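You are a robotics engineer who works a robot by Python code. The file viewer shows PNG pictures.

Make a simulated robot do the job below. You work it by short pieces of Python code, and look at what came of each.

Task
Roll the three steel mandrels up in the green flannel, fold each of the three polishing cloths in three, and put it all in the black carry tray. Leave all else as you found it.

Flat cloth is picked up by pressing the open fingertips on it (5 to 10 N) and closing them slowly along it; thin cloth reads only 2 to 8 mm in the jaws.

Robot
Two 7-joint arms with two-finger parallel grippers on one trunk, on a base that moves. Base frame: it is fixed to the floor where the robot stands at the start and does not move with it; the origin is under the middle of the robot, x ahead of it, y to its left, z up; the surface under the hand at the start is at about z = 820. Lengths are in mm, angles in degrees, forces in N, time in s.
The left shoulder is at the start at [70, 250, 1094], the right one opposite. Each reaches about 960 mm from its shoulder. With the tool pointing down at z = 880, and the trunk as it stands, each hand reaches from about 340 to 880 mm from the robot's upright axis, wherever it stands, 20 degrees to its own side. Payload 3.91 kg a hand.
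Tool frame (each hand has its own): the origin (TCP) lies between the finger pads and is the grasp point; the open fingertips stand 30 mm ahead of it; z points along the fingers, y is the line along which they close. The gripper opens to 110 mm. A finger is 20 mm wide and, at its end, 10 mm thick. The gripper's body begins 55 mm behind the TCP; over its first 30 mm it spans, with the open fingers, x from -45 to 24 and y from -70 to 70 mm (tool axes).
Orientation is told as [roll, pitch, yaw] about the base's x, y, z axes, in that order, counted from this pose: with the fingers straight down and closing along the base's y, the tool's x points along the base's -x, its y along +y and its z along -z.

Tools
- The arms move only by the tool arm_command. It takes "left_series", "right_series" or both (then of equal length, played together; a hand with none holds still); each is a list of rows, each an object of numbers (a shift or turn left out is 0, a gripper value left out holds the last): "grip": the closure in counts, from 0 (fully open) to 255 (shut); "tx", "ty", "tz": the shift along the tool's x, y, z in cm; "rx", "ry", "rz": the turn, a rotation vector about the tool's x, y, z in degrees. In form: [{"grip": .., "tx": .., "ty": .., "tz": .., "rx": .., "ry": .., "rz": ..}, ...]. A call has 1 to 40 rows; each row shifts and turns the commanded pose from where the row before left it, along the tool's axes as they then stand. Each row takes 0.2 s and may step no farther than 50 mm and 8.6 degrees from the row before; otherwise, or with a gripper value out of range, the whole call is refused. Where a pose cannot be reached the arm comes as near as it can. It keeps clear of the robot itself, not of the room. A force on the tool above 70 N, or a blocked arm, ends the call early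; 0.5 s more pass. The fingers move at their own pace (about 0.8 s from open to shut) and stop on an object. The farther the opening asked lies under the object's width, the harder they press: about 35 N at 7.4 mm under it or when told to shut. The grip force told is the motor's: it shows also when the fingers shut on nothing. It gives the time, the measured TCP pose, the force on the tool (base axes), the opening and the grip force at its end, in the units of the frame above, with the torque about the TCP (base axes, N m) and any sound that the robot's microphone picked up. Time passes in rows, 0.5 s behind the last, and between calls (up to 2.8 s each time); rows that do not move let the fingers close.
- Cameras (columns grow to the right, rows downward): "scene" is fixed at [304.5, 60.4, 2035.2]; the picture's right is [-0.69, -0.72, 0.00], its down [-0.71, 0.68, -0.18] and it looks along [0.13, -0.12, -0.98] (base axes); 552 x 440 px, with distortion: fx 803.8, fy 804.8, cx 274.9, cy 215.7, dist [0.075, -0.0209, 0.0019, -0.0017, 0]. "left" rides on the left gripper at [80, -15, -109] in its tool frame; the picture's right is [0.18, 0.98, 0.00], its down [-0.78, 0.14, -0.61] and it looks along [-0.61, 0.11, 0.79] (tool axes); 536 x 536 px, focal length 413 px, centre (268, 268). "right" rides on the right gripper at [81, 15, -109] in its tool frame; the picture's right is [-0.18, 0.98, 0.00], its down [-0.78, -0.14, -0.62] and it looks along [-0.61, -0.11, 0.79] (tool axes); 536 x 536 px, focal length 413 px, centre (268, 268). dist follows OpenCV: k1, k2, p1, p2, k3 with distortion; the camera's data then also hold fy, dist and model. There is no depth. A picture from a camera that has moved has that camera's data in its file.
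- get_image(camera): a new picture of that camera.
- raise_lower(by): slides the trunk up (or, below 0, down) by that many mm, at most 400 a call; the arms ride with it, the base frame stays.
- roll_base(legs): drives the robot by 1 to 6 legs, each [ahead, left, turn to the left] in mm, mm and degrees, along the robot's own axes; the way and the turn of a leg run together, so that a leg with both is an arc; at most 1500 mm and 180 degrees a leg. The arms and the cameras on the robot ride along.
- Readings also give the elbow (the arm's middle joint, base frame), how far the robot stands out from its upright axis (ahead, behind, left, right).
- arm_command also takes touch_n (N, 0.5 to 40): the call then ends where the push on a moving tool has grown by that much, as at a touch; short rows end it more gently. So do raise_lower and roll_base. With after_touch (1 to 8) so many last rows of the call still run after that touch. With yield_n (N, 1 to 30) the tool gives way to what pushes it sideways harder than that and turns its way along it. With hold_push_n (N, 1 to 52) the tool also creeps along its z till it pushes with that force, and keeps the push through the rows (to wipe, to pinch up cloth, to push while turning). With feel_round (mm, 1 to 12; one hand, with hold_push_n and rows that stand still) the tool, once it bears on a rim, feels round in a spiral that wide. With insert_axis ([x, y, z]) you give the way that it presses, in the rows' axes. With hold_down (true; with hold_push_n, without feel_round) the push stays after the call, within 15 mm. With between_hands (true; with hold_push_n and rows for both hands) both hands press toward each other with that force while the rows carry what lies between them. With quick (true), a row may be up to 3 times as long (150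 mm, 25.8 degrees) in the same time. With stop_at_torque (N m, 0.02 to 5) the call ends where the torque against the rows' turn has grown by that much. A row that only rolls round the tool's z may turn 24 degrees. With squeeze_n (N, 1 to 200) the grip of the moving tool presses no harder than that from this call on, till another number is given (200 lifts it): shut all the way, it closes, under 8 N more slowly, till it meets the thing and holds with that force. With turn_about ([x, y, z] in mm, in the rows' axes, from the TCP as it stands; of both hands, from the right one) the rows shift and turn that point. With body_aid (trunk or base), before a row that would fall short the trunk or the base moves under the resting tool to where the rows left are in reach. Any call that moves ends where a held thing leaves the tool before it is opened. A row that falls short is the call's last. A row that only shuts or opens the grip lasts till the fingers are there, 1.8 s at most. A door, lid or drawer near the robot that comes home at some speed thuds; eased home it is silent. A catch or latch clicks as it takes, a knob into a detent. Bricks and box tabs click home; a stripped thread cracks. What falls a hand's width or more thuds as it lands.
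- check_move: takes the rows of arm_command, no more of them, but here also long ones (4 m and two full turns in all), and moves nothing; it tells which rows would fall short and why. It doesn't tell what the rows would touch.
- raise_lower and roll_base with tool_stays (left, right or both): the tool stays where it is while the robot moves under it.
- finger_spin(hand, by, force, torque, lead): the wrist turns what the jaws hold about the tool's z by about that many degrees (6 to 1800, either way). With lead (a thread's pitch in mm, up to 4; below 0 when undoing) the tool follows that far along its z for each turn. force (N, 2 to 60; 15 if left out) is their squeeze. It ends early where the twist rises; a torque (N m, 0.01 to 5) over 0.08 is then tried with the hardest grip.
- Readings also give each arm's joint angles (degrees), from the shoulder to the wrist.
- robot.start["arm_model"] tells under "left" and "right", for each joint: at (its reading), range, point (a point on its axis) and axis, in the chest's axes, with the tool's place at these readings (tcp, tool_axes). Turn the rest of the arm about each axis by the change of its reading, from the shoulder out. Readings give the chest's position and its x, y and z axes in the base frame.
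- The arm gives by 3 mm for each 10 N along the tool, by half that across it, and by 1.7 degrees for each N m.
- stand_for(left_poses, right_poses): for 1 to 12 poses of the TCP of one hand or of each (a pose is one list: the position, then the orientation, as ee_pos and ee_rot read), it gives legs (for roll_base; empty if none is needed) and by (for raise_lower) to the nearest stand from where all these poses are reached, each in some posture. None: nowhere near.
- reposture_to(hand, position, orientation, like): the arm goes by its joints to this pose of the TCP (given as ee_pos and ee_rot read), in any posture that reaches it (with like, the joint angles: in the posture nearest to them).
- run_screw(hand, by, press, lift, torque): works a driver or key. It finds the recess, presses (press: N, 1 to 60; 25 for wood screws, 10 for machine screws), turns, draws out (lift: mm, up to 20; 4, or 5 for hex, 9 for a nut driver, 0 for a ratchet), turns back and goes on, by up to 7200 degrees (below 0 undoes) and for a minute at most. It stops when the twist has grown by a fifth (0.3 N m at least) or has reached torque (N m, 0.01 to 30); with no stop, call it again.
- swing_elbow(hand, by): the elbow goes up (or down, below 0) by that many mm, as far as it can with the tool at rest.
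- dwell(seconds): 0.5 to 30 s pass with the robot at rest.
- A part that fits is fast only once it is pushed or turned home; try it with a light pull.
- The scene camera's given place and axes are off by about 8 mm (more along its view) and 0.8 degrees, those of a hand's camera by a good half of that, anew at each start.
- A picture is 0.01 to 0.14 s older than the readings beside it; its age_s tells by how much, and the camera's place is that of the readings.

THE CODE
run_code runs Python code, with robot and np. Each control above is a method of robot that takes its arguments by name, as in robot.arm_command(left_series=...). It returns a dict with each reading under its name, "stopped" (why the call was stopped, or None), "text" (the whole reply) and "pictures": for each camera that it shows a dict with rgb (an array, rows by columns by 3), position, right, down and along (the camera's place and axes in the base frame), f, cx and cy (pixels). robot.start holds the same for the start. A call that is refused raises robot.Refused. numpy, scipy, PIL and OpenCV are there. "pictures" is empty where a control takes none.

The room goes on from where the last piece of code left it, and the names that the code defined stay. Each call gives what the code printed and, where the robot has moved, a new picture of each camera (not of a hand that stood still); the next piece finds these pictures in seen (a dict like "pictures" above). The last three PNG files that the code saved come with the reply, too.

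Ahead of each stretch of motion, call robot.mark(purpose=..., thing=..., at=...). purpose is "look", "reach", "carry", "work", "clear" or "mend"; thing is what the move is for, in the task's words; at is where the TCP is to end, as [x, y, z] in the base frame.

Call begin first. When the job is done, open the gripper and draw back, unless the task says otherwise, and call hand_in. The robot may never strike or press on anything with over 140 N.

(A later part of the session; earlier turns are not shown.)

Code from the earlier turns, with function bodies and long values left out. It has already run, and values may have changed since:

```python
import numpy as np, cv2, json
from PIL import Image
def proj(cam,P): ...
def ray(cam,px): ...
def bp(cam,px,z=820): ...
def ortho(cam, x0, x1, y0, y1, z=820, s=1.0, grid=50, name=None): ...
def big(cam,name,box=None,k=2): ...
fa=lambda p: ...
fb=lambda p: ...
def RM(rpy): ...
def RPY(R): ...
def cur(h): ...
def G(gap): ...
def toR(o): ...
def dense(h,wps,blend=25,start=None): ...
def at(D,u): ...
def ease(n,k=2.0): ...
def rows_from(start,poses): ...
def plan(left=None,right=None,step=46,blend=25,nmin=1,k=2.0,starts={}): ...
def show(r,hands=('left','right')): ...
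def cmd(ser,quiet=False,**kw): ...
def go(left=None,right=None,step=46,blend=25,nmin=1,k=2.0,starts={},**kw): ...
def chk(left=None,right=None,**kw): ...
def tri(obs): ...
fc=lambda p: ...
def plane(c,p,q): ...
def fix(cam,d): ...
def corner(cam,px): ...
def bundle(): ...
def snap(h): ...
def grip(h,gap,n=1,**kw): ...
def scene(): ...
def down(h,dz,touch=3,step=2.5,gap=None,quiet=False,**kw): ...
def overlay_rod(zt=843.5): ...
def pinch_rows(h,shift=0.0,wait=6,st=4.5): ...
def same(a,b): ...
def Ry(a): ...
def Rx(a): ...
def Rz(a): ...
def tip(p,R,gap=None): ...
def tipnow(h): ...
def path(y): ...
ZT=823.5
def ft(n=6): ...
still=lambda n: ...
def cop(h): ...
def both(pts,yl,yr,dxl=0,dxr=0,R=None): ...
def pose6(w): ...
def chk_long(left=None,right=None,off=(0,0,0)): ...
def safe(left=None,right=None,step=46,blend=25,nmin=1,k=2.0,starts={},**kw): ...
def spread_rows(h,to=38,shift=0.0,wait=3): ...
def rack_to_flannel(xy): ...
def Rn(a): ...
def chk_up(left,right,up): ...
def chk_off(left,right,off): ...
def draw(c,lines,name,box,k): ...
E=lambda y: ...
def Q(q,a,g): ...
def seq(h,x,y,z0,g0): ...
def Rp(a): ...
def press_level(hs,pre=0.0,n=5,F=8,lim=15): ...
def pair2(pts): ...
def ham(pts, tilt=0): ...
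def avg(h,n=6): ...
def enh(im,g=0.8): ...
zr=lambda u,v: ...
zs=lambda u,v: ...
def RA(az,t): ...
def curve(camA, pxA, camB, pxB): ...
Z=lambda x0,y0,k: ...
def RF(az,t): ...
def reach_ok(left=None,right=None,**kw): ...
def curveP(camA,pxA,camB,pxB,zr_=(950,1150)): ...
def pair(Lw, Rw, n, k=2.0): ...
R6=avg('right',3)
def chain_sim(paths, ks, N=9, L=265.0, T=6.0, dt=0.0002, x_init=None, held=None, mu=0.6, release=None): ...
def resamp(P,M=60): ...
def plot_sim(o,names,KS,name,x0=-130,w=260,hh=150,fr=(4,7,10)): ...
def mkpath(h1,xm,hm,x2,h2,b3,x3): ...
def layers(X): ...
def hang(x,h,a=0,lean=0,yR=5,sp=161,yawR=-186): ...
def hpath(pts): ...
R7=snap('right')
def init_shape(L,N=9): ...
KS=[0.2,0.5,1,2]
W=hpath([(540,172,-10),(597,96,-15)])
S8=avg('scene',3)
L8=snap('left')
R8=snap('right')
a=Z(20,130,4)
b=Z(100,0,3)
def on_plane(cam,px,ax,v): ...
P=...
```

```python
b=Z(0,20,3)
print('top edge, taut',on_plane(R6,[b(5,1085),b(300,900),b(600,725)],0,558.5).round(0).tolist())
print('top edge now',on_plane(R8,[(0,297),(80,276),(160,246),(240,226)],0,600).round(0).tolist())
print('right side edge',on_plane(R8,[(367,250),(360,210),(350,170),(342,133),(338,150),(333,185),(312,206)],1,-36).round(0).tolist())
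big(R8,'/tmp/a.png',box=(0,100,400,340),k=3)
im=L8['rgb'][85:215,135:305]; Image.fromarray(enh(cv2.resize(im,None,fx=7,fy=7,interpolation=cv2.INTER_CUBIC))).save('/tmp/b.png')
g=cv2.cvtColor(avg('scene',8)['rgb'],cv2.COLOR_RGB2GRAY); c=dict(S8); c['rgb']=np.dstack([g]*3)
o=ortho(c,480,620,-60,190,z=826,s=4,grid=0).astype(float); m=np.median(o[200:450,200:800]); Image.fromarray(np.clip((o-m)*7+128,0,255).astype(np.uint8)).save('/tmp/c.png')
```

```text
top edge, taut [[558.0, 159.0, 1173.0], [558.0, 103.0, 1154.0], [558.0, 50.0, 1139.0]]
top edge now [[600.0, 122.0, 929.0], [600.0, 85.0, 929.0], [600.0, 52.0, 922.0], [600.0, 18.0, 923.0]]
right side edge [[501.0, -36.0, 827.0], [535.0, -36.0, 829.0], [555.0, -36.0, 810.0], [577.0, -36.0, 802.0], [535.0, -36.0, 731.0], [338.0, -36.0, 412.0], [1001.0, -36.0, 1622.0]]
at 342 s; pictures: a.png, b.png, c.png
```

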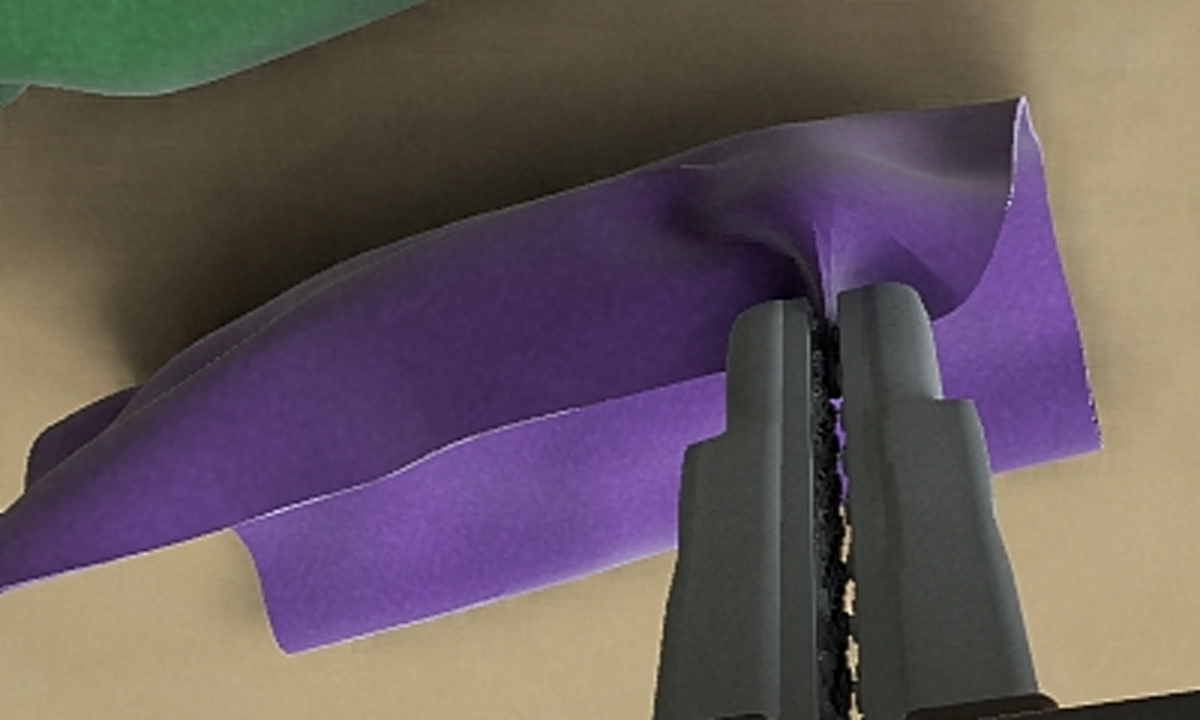

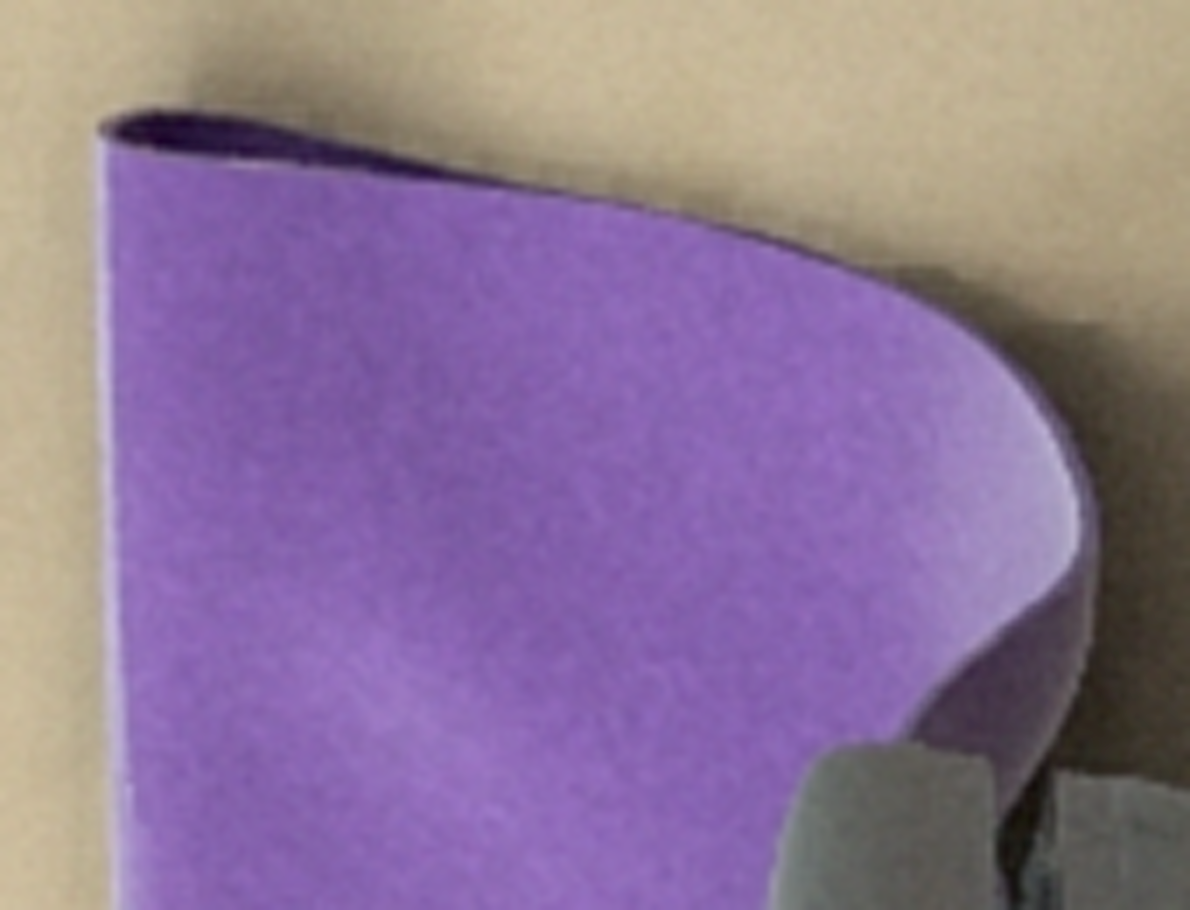

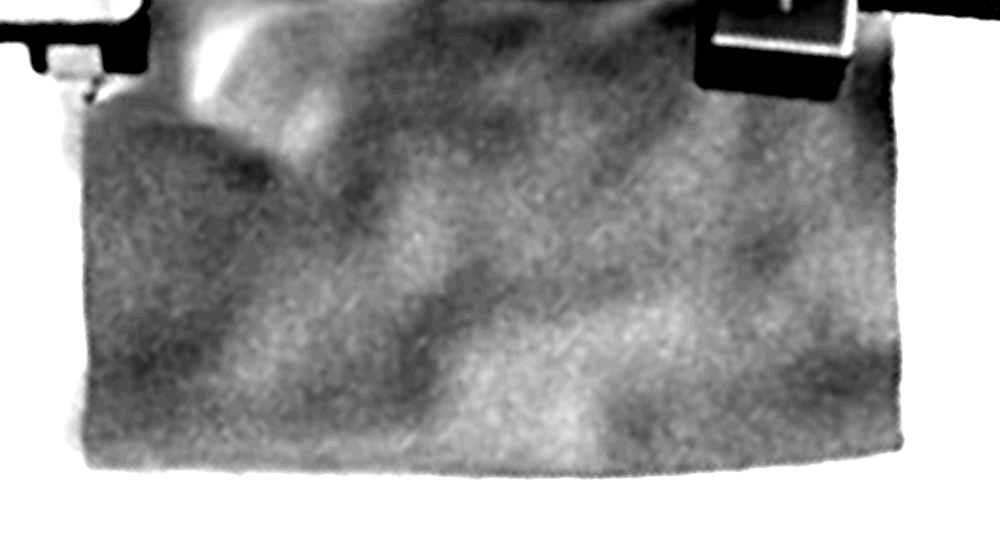

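```python
L8=avg('left',12); R8=avg('right',12)
def outline(cam,box,k=8):
    im=cam['rgb'][box[1]:box[3],box[0]:box[2]].astype(np.float32)
    f=(im[...,2]-im[...,1])/(im.sum(2)+30)   # purple: blue over green
    f=cv2.resize(f,None,fx=k,fy=k,interpolation=cv2.INTER_CUBIC)
    return f
a=cv2.resize(R8['rgb'][120:330,0:200],None,fx=6,fy=6,interpolation=cv2.INTER_LANCZOS4); Image.fromarray(enh(a,.6)).save('/tmp/a.png')
a=cv2.resize(R8['rgb'][120:270,200:380],None,fx=7,fy=7,interpolation=cv2.INTER_LANCZOS4); Image.fromarray(enh(a,.6)).save('/tmp/b.png')
p,R=cur('right'); c=R8
for xt in (-3,-6):
    r0=ray(c,[(281.7,238.5)])[0]; o=R.T@(c['position']-p); d=R.T@r0; print(o+d*(xt-o[0])/d[0])
```

```text
[-3.    1.26 20.75]
[-6.    0.95 25.27]
at 342 s; pictures: a.png, b.png
```

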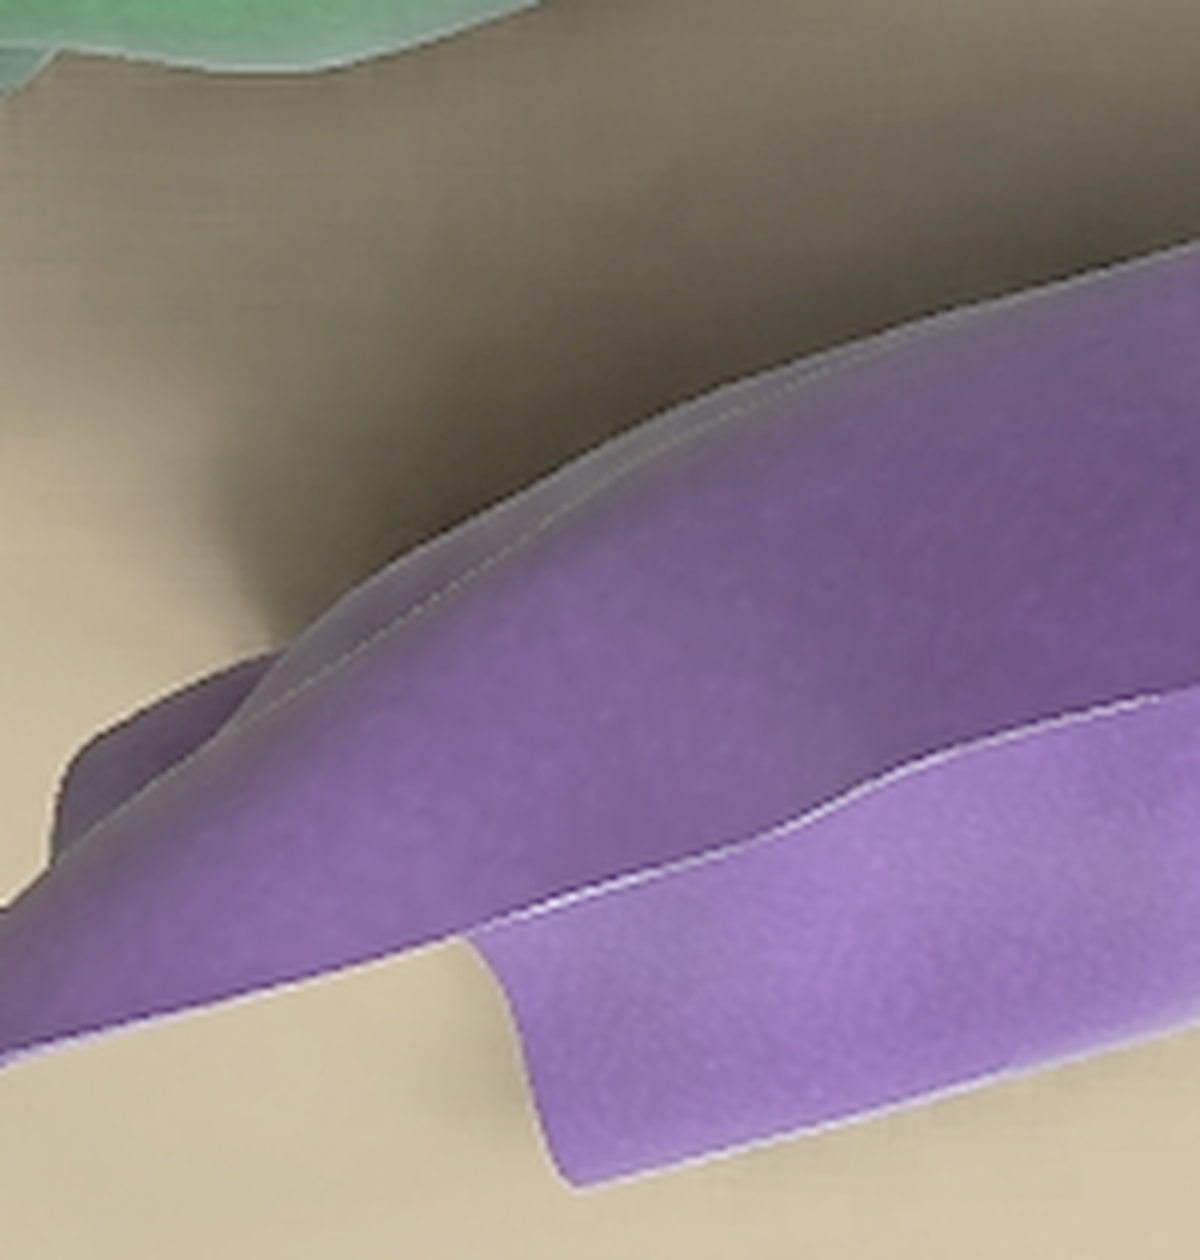

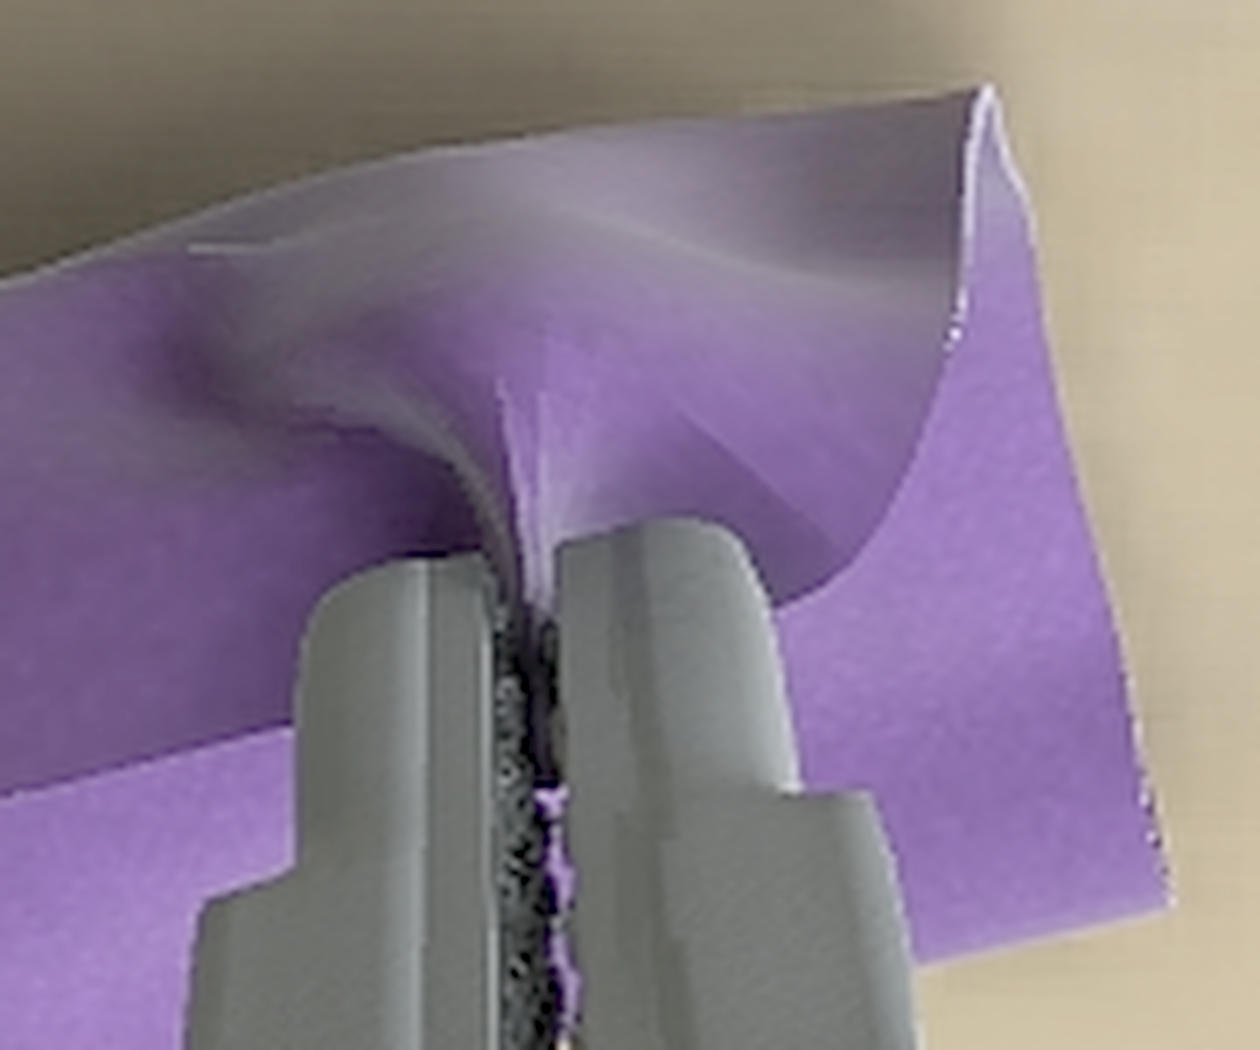

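```python
def init2(N,n1,L=264):
    l=L/N; xf=568-n1*l
    X=[(568-i*l,1.) for i in range(n1+1)]
    rem=(N-n1)*l
    # rest: flat, then a quarter round, then up to the hand at (600,103)
    best=None
    for rad in np.arange(5,70,1.):
      for bulge in np.arange(0,30,1.):
        th=np.linspace(-np.pi/2,0,20); xc=592+bulge
        P=np.vstack([[xf,3.2],np.c_[xc-rad+rad*np.cos(th),3.2+rad+rad*np.sin(th)],[600,103]])
        e=abs(np.linalg.norm(np.diff(P,axis=0),axis=1).sum()-rem-2)+.05*abs(rad-35)
        if best is None or e<best[0]: best=(e,P)
    Q=resamp(np.vstack([best[1],[600,130]]),4000); i=0; X[-1]=(xf,1.)
    for _ in range(N-n1):
        d=np.linalg.norm(Q[i:]-np.array(X[-1]),axis=1); i+=np.argmax(d>=l); X.append(tuple(Q[i]))
    return np.array(X)
KS=[0.3,1,2.5]
for N,n1 in ((8,2),(10,3),(11,3),(12,3)):
    X0=init2(N,n1); sc_=(N/9)**3
    C_=[(600,102),(612,98),(622,95),(632,92),(622,85)]
    ps=[resamp([X0[-1],(x2,h2),(575,88),(535,62),(503,12)]) for x2,h2 in C_ for k in KS]
    o=chain_sim(np.array(ps),[k*sc_ for c in C_ for k in KS],N=N,L=264,T=4,x_init=np.repeat(X0[None],len(ps),0),dt=1.5e-4); print(N,X0[-1].round())
    for i,c in enumerate(C_): print('  ',c,[(layers(o[-1,i*3+j]),int(o[-1,i*3+j,:,0].min()),int(o[-1,i*3+j,:,0].max())) for j in range(3)])
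```

```text
8 [600. 104.]
   (600, 102) [((2, 3, 3), 502, 601), ((2, 3, 3), 502, 601), ((2, 3, 3), 502, 601)]
   (612, 98) [((2, 3, 3), 502, 601), ((2, 3, 3), 502, 601), ((2, 3, 3), 502, 601)]
   (622, 95) [((2, 3, 3), 502, 600), ((2, 3, 3), 502, 601), ((2, 3, 3), 501, 600)]
   (632, 92) [((2, 3, 3), 502, 600), ((2, 3, 3), 502, 601), ((2, 3, 3), 500, 599)]
   (622, 85) [((2, 3, 3), 502, 601), ((2, 3, 3), 502, 601), ((2, 3, 3), 500, 599)]
10 [600. 102.]
   (600, 102) [((3, 4, 3), 475, 581), ((3, 4, 3), 475, 581), ((3, 4, 3), 475, 581)]
   (612, 98) [((3, 4, 3), 484, 590), ((3, 4, 3), 475, 581), ((3, 4, 3), 475, 581)]
   (622, 95) [((3, 4, 3), 485, 591), ((3, 4, 3), 475, 581), ((3, 4, 3), 485, 590)]
   (632, 92) [((3, 4, 3), 487, 592), ((3, 4, 3), 486, 591), ((3, 4, 3), 485, 591)]
   (622, 85) [((3, 4, 3), 485, 591), ((3, 4, 3), 475, 581), ((3, 4, 3), 484, 589)]
11 [600. 102.]
   (600, 102) [((3, 4, 4), 498, 594), ((3, 4, 4), 494, 590), ((3, 4, 4), 492, 588)]
   (612, 98) [((3, 4, 4), 499, 594), ((3, 4, 4), 494, 590), ((3, 4, 4), 492, 588)]
   (622, 95) [((3, 4, 4), 499, 594), ((3, 4, 4), 494, 590), ((3, 4, 4), 492, 588)]
   (632, 92) [((3, 4, 4), 499, 595), ((3, 4, 4), 494, 590), ((3, 4, 4), 492, 588)]
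   (622, 85) [((3, 4, 4), 499, 594), ((3, 4, 4), 494, 590), ((3, 4, 4), 492, 588)]
12 [600. 102.]
   (600, 102) [((3, 4, 5), 499, 587), ((3, 5, 4), 496, 606), ((3, 5, 4), 493, 602)]
   (612, 98) [((3, 4, 5), 499, 587), ((3, 5, 4), 497, 606), ((3, 5, 4), 494, 604)]
   (622, 95) [((3, 4, 5), 499, 587), ((3, 5, 4), 497, 607), ((3, 5, 4), 495, 604)]
   (632, 92) [((3, 4, 5), 500, 587), ((3, 5, 4), 497, 591), ((3, 5, 4), 495, 605)]
   (622, 85) [((3, 4, 5), 499, 587), ((3, 5, 4), 497, 607), ((3, 5, 4), 494, 604)]
at 342 s; pictures: none, as the robot has not moved
```

```python
robot.mark(purpose="work", thing="purple polishing cloth: fold in three, lay the last third", at=[513,166,865])
Lw=[tip([606,166,ZT+71],RA(0,-8)),tip([580,166,ZT+65],RA(0,12)),tip([549,166,ZT+44],RA(0,28)),tip([531,166,ZT+18],RA(0,35))]
Rr=lambda lean,yaw=-184: Ry(-lean)@RM([0,0,yaw])
Rw=[tip([611,4,ZT+96],Rr(0)),tip([576,4,ZT+87],Rr(3)),tip([536,4,ZT+60],Rr(6)),tip([508,4,ZT+14],Rr(8,-182))]
ser,d=pair(Lw,Rw,16,k=2.5); print(d.round(0)); t=robot.check_move(**ser)['text']; print(t)
if 'every row is in reach' in t:
    r=cmd(ser)
    S9=avg('scene',3); L9=snap('left'); R9=snap('right'); big(S9,'/tmp/a.png',box=(20,130,280,390),k=4); big(L9,'/tmp/b.png',box=(100,0,460,300),k=3)
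```

```text
[163. 163. 164. 164. 164. 164. 164. 164. 163. 163. 163. 163. 163. 163.
 164. 164.]
every row is in reach
t 345.9 stopped None
  left [513.6, 166.0, 866.2] [34.8, 0.0, -89.8] F [-0.4, -0.9, 0.0] T [0.07, 0.0, 0.03] gap 1.9 34.8 J [91.3, 46.6, -104.3, 133.1, 45.9, -80.1, 3.8]
  right [504.3, 3.1, 867.7] [-0.1, 7.6, 178.3] F [0.5, -0.1, -0.2] T [0.08, 0.07, -0.02] gap 2.0 35.1 J [123.7, 4.8, -131.9, 109.9, -73.0, 46.6, 90.0]
   left joints allow a turn about the tool's z of: [200.0, -260.0] | right joints allow a turn about the tool's z of: [100.0, -260.0] | stops so far: 1, the hardest at 115 N
at 346 s; pictures: scene, right, left, a.png, b.png
```

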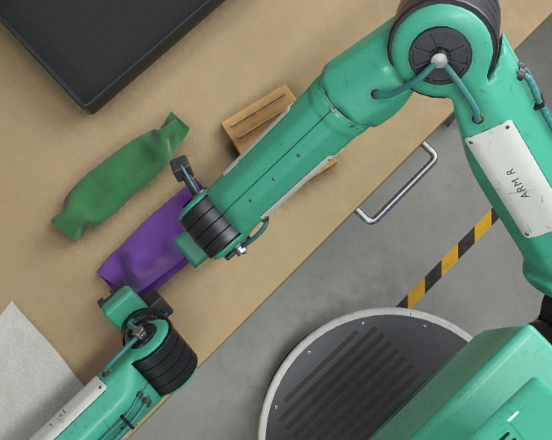

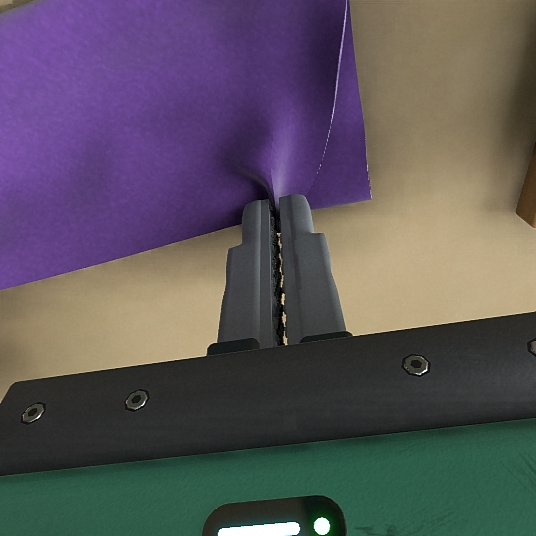

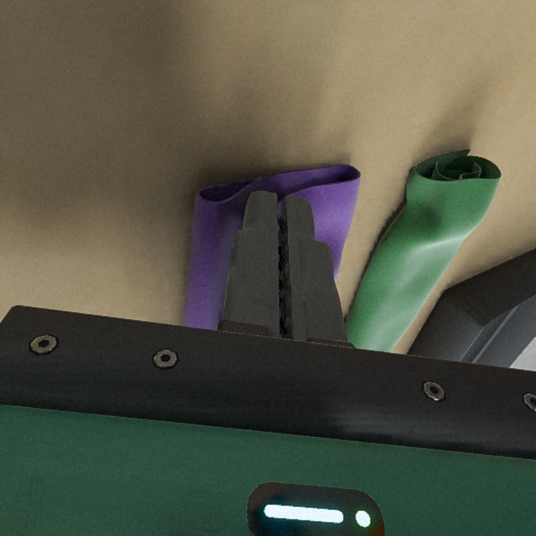

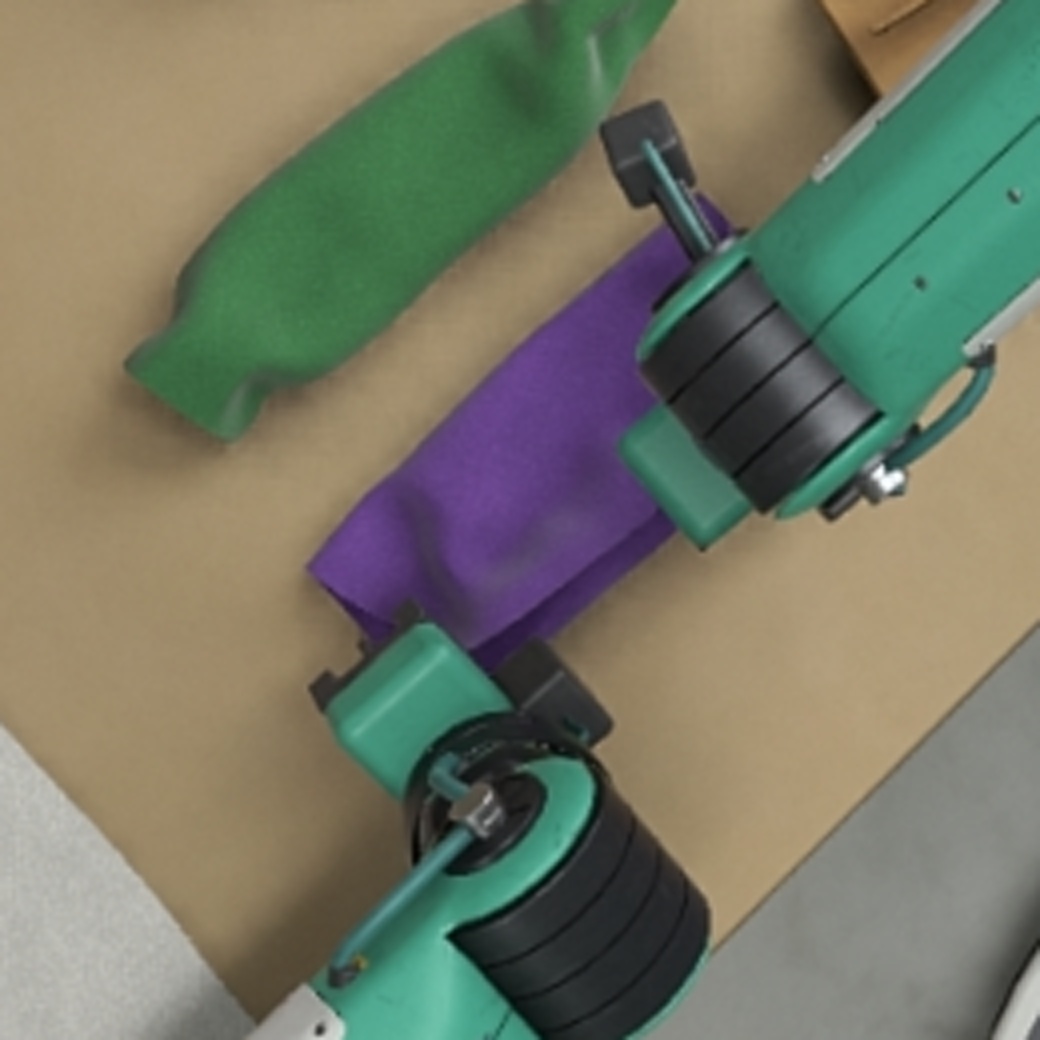

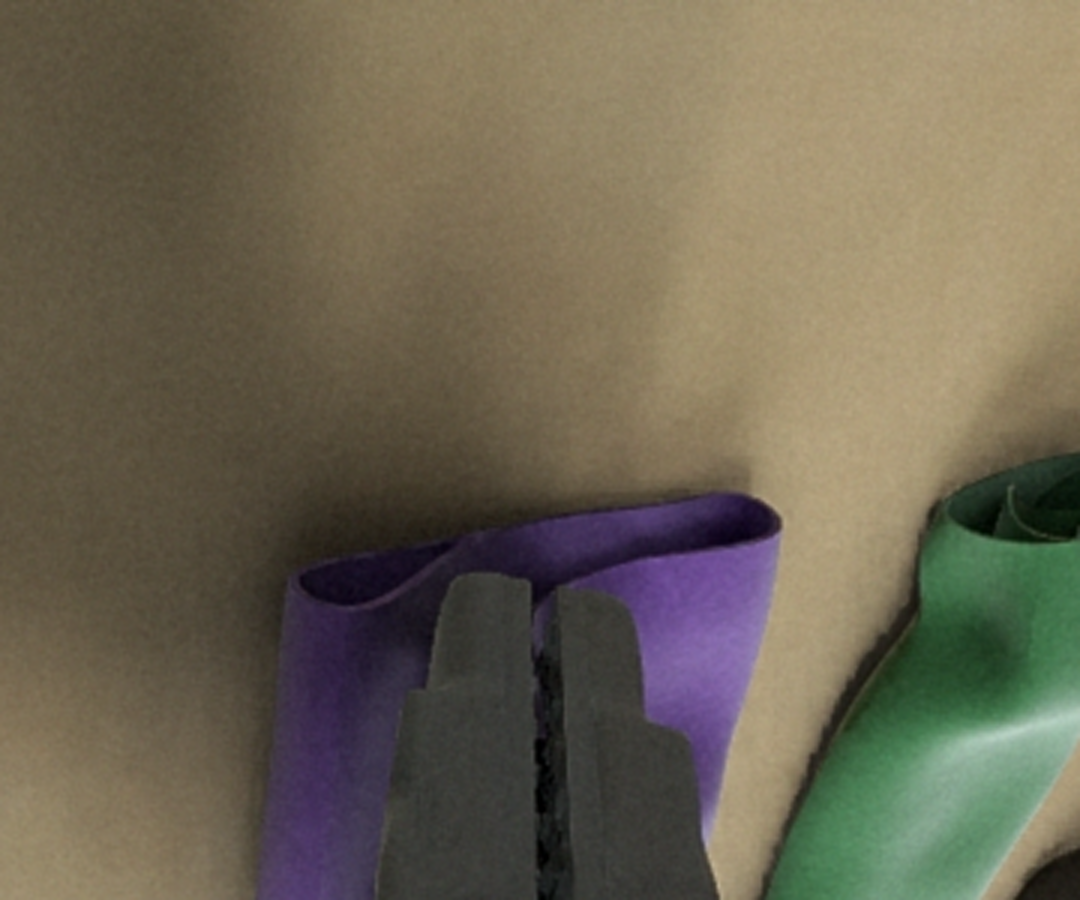

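```python
a=Z(20,130,4); b=Z(100,0,3)
print('2nd fold scene',bp(S9,[a(308,568),a(400,468),a(520,345),a(660,228),a(700,195)],829).round(0).tolist())
print('1st fold scene',bp(S9,[a(545,638),a(670,535)],827).round(0).tolist(),'top edge',bp(S9,[a(480,648),a(655,515)],848).round(0).tolist())
print('left cam',on_plane(L9,[b(290,585),b(350,607),b(470,535),b(350,558),b(730,492),b(780,525),b(720,547),b(560,590)],1,169.5).round(0).tolist())
print('left cam z',bp(L9,[b(290,585),b(780,525)],829).round(0).tolist())
print('right cam',bp(R9,[(371,199),(350,0),(0,290)],828).round(0).tolist())
ortho(S9,440,760,-120,240,z=827,s=3,name='/tmp/a.png');
```

```text
2nd fold scene [[583.0, 170.0, 829.0], [589.0, 120.0, 829.0], [594.0, 55.0, 829.0], [592.0, -14.0, 829.0], [591.0, -34.0, 829.0]]
1st fold scene [[503.0, 122.0, 827.0], [500.0, 62.0, 827.0]] top edge [[513.0, 141.0, 848.0], [506.0, 61.0, 848.0]]
left cam [[504.0, 170.0, 824.0], [508.0, 170.0, 831.0], [535.0, 170.0, 818.0], [514.0, 170.0, 820.0], [588.0, 170.0, 816.0], [588.0, 170.0, 828.0], [572.0, 170.0, 831.0], [538.0, 170.0, 835.0]]
left cam z [[501.0, 173.0, 829.0], [587.0, 170.0, 829.0]]
right cam [[505.0, -35.0, 828.0], [574.0, -35.0, 828.0], [496.0, 136.0, 828.0]]
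at 346 s; pictures: a.png
```

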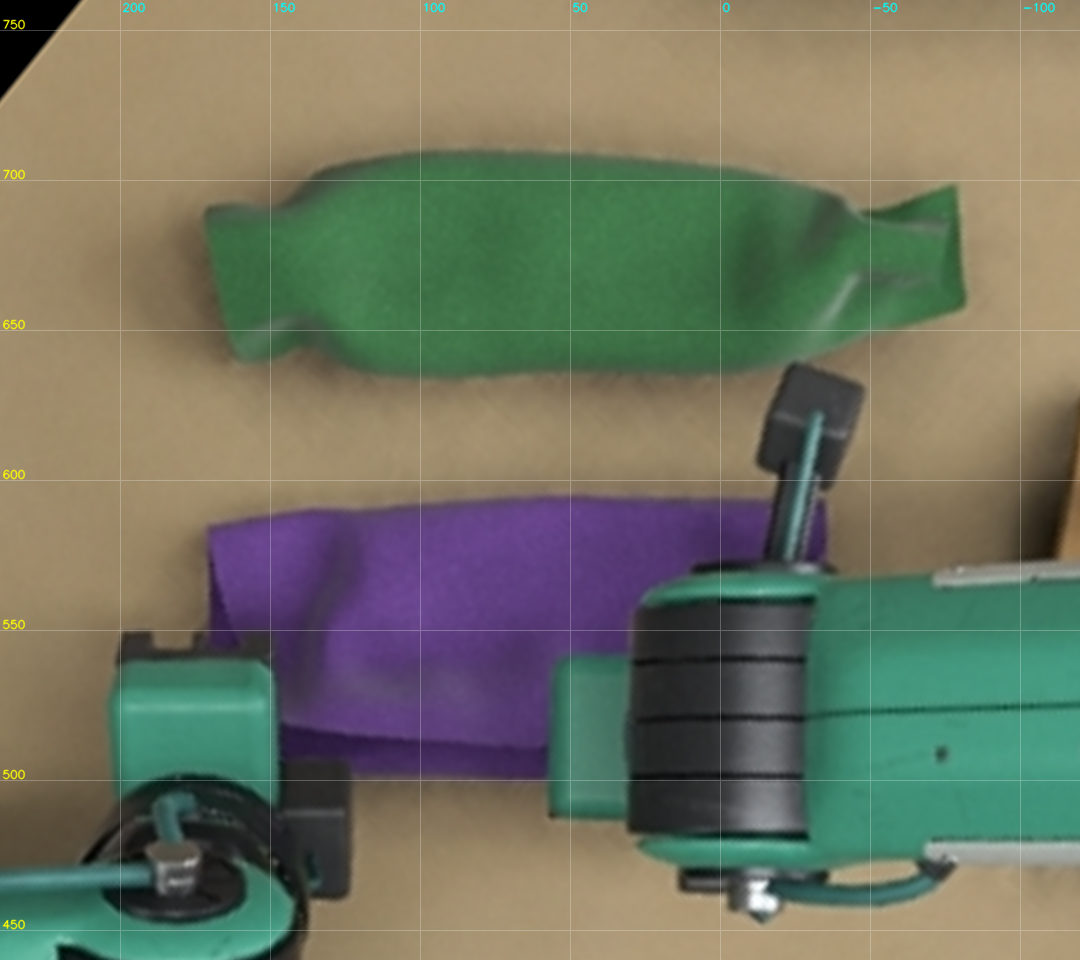

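```python
robot.mark(purpose="clear", thing="purple polishing cloth, folded in three", at=[500,-15,900])
r=cmd({'right_series':[dict(tz=0.3),dict(tz=0.3)]+spread_rows('right',to=36,shift=-1,wait=2)},hold_push_n=3)
pl,Rl=cur('left'); pr,Rr_=cur('right')
r=grip('left',14,n=2,quiet=True)
r=safe(left=[(pl+[-2,14,1],Rl,14),(pl+[-8,34,14],Rl,16),(pl+[-8,60,70],RA(0,22),30)],right=[(pr+[0,0,20],Rr_,36),(pr+[0,-12,70],Rr_,36)],step=22,blend=12)
S9=avg('scene',3); L9=snap('left'); R9=snap('right'); big(R9,'/tmp/a.png',box=(0,0,460,300),k=2); big(L9,'/tmp/b.png',box=(100,50,460,350),k=3)
```

```text
t 348.4 stopped None
  right [505.1, -13.8, 856.0] [-0.2, 8.0, 178.3] F [0.3, 0.6, 1.6] T [0.13, 0.06, 0.01] gap 35.8 0.0 J [123.3, 6.0, -134.0, 111.4, -75.7, 44.7, 90.9]
   right joints allow a turn about the tool's z of: [90.0, -260.0] | stops so far: 1, the hardest at 115 N
t 350.9 stopped None
  left [504.9, 225.2, 936.5] [22.2, 0.3, -90.2] F [-0.5, -0.6, -0.2] T [0.07, -0.08, 0.02] gap 28.6 0.1 J [101.9, 56.6, -99.3, 131.1, 73.5, -80.7, -13.9]
  right [505.3, -25.5, 925.8] [-0.1, 7.9, 178.2] F [0.3, -0.4, -0.5] T [0.06, 0.04, 0.0] gap 35.5 0.1 J [128.0, 12.4, -128.0, 112.8, -69.8, 52.9, 85.1]
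   left joints allow a turn about the tool's z of: [160.0, -190.0] | right joints allow a turn about the tool's z of: [100.0, -260.0] | stops so far: 1, the hardest at 115 N
at 351 s; pictures: scene, right, left, a.png, b.png
```

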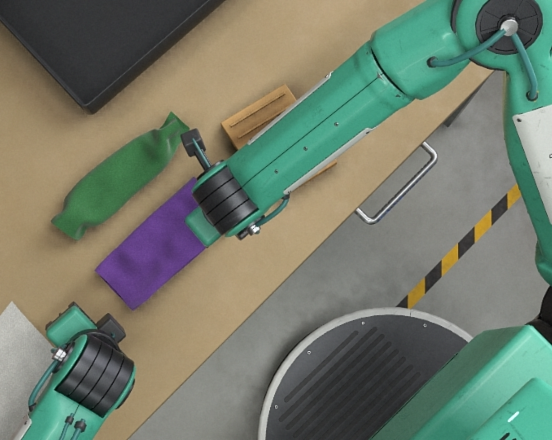

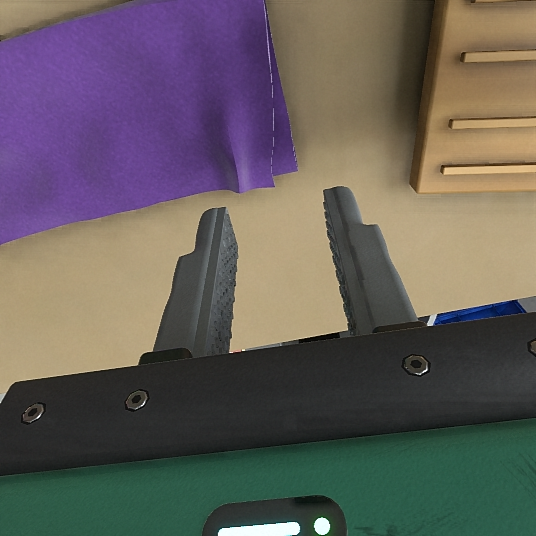

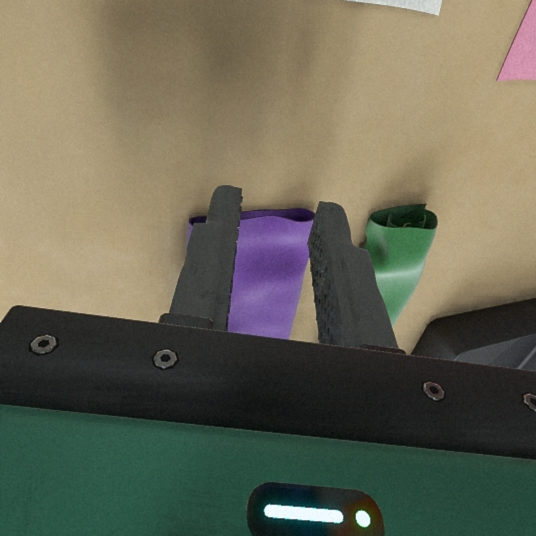

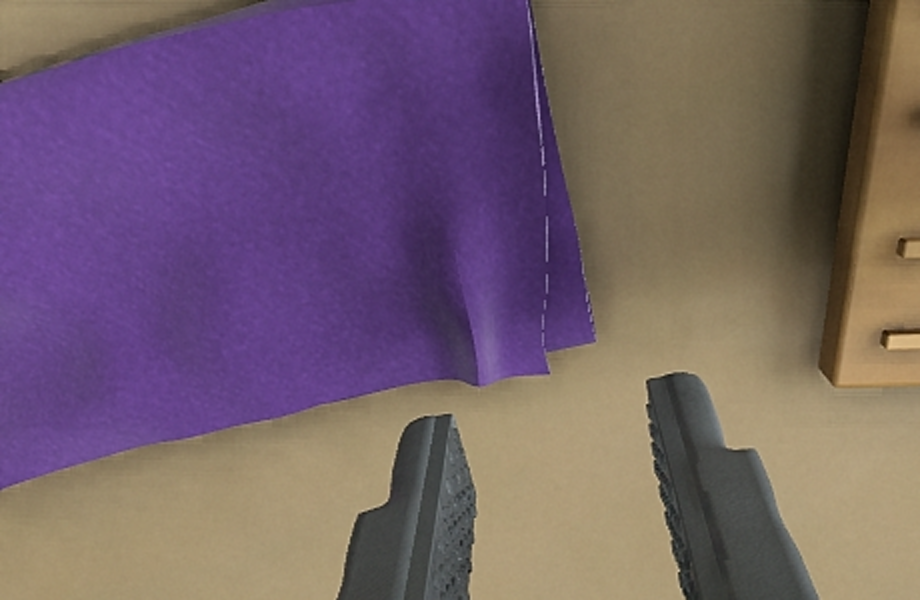

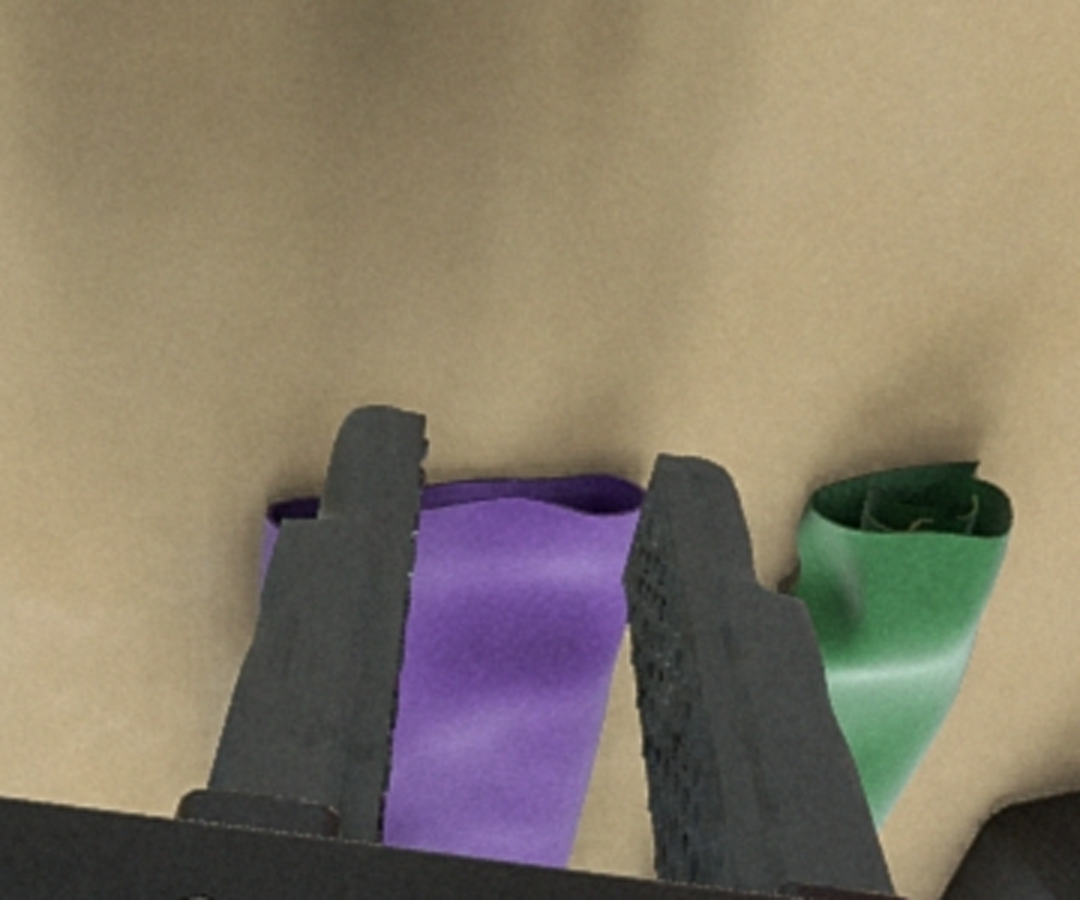

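```python
ims=[ortho(c,-500,500,-200,1000,z=0,s=0.45,grid=100) for c in (R6,R7,S9,R8)]
Image.fromarray(np.vstack([np.hstack(ims[:2]),np.hstack(ims[2:])])).save('/tmp/a.png')
am=robot.start['arm_model']['left']; print({k:(v if k in('tcp',) else None) for k,v in am.items()} if isinstance(am,dict) else type(am))
try:
    print([j['range'] for j in am['joints']])
except Exception as e: print(str(am)[:900])
```

```text
{'at': None, 'range': None, 'point': None, 'axis': None, 'slides': None, 'tcp': [590.2, 180.4, -78.7], 'tool_axes': None}
{'at': [99.84, 38.83, -87.4, 97.31, 98.72, -97.44, 59.79], 'range': [[-66.0, 170.0], [-23.0, 147.0], [-147.0, 147.0], [2.0, 144.0], [-164.0, 164.0], [-115.0, 115.0], [-172.0, 172.0]], 'point': [[65.8, 174.7, 0.5], [65.8, 250.3, 0.5], [157.8, 325.6, 16.8], [384.8, 485.6, 57.9], [461.5, 395.2, 77.1], [588.9, 181.0, 111.3], [589.2, 180.8, 56.3]], 'axis': [[0.0, -1.0, 0.0003], [-0.1746, 0.0003, 0.9846], [-0.767, -0.6271, -0.1359], [0.2025, -0.0357, -0.9786], [-0.5063, 0.8516, -0.1358], [-0.8593, -0.5115, -0.0043], [-0.0069, 0.0032, 1.0]], 'slides': [False, False, False, False, False, False, False], 'tcp': [590.2, 180.4, -78.7], 'tool_axes': [[-0.9999, -0.0097, -0.0069], [-0.0096, 0.9999, -0.0033], [0.0069, -0.0032, -1.0]]}
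at 351 s; pictures: a.png
```

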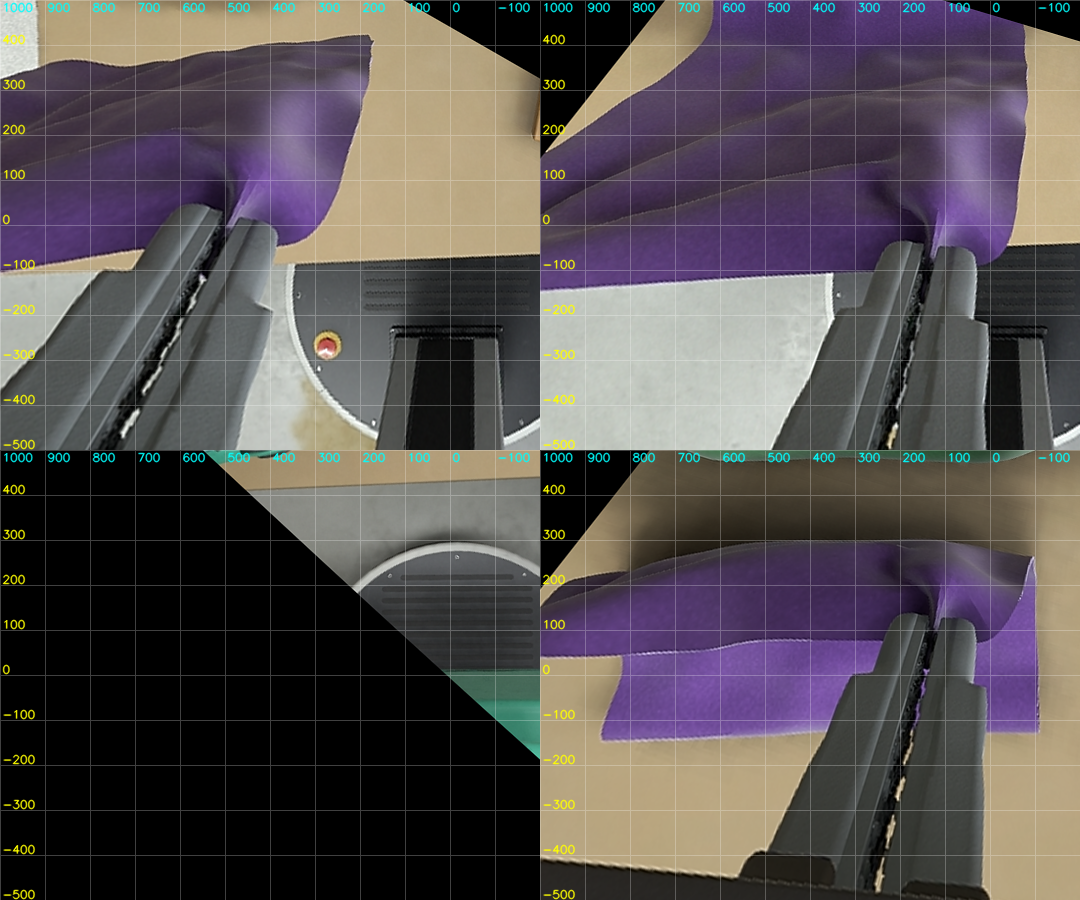

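```python
def chain2(paths,ks,N,L,x_init,held,T=5.0,dt=1.5e-4,mu=0.5,hold_frac=0.7):
    B=len(ks); l=L/N; g=9810.
    X=np.array(x_init,float).copy(); V=np.zeros_like(X); m=np.ones(N+1); m[[0,-1]]=.5
    kb=np.array(ks)[:,None]*g*l; kst=6e6; kc=2e6; th=2.0; n=int(T/dt); out=[]; M=paths.shape[1]
    mask=np.abs(np.arange(N+1)[:,None]-(np.arange(N)[None]+.5))>1; ang=None
    for it in range(n):
        F=np.zeros_like(X); F[...,1]-=g*m; F-=10*V*m[:,None]
        E=X[:,1:]-X[:,:-1]; d=np.linalg.norm(E,axis=2,keepdims=True); t=E/d
        f=(kst*(d-l)+300*((V[:,1:]-V[:,:-1])*t).sum(2,keepdims=True))*t; F[:,:-1]+=f; F[:,1:]-=f
        a=np.arctan2(t[:,:-1,0]*t[:,1:,1]-t[:,:-1,1]*t[:,1:,0],(t[:,:-1]*t[:,1:]).sum(2))
        ang=a if ang is None else ang+(a-ang+np.pi)%(2*np.pi)-np.pi
        nr=np.stack([-t[...,1],t[...,0]],-1)/d; Mo=(kb*ang)[...,None]
        F[:,2:]-=Mo*nr[:,1:]; F[:,1:-1]+=Mo*(nr[:,1:]+nr[:,:-1]); F[:,:-2]-=Mo*nr[:,:-1]
        pen=np.maximum(1-X[...,1],0); fn=np.maximum(kc*pen-400*V[...,1]*(pen>0),0); F[...,1]+=fn; F[...,0]-=0.45*fn*np.clip(V[...,0]/2,-1,1)
        D=X[:,:,None]-X[:,None,:-1]; u=np.clip((D*t[:,None]).sum(3)/d[:,None,:,0],0,1); W=D-u[...,None]*E[:,None]; dist=np.linalg.norm(W,axis=3)+1e-9
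        pen=np.maximum(th-dist,0)*mask
        if pen.any():
            nn=W/dist[...,None]; rv=V[:,:,None]-(V[:,None,:-1]*(1-u[...,None])+V[:,None,1:]*u[...,None]); vn=(rv*nn).sum(3)
            fn=np.maximum(.5*kc*pen-200*vn*(pen>0),0); tt=np.stack([-nn[...,1],nn[...,0]],-1)
            ff=fn[...,None]*(nn-mu*np.clip((rv*tt).sum(3)/3,-1,1)[...,None]*tt)
            F+=ff.sum(2); F[:,:-1]-=(ff*(1-u[...,None])).sum(1); F[:,1:]-=(ff*u[...,None]).sum(1)
        V+=dt*F/m[:,None]; X+=dt*V
        s=it/(n*hold_frac)*(M-1)
        if s<M-1:
            i=int(s); q=paths[:,i]+(s-i)*(paths[:,i+1]-paths[:,i]); X[:,held]=q; V[:,held]=0
        if it%(n//20)==0: out.append(X.copy())
    out.append(X.copy()); return np.array(out)
# replay the purple lay
KS=[0.1,0.2,0.35,0.6,1.0]
P=resamp([(612,280),(573,258),(510,218),(485,210),(540,177),(598,101),(610,96),(577,89),(537,62),(506,18)],120)
x0=np.zeros((5,12,2)); x0[...,0]=612; x0[...,1]=280-264+np.arange(12)*24
o=chain2(np.array([P]*5),KS,11,264,x0,11,T=8)
def plot2(o,labels,cols,name,xc,w=300,hh=250,fr=(5,9,12),k=1.5):
    rows=-(-o.shape[1]//cols); im=np.full((rows*hh,cols*w,3),255,np.uint8)
    for b in range(o.shape[1]):
        r_,c_=divmod(b,cols); org=np.array([c_*w+w/2,(r_+1)*hh-8])
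        for f in list(fr)+[-1]:
            Q=(o[f,b]-[xc,0])*[k,-k]+org; Q[:,1]=np.maximum(Q[:,1],r_*hh)
            cv2.polylines(im,[(Q*16).astype(np.int32)],False,(170,170,170) if f!=-1 else (220,0,0),1,cv2.LINE_AA,4)
        cv2.putText(im,f'{labels[b]} {layers(o[-1,b])} w{np.ptp(o[-1,b,:,0]):.0f} h{o[-1,b,:,1].max():.0f}',(c_*w+3,r_*hh+14),0,.42,(0,0,0),1)
    Image.fromarray(im).save(name)
plot2(o,KS,3,'/tmp/a.png',545,w=380,hh=330,fr=(5,6,10),k=2.2)
for j in range(5): print(KS[j],o[-1,j].round(0).astype(int).tolist())
```

```text
0.1 [[589, 1], [565, 1], [541, 1], [517, 1], [493, 1], [517, 3], [541, 3], [565, 3], [559, 26], [548, 5], [524, 5], [500, 5]]
0.2 [[589, 1], [565, 1], [541, 1], [517, 1], [493, 1], [517, 3], [541, 3], [565, 3], [558, 26], [545, 5], [521, 5], [498, 3]]
0.35 [[590, 1], [566, 1], [542, 1], [518, 1], [494, 1], [518, 3], [542, 3], [566, 3], [574, 26], [553, 14], [531, 5], [507, 5]]
0.6 [[591, 1], [567, 1], [543, 1], [519, 1], [495, 1], [519, 3], [543, 3], [567, 3], [591, 6], [567, 11], [544, 5], [520, 5]]
1.0 [[593, 1], [569, 1], [545, 1], [521, 1], [497, 1], [520, 8], [543, 3], [567, 3], [579, 24], [555, 24], [533, 15], [510, 7]]
at 351 s; pictures: a.png
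```

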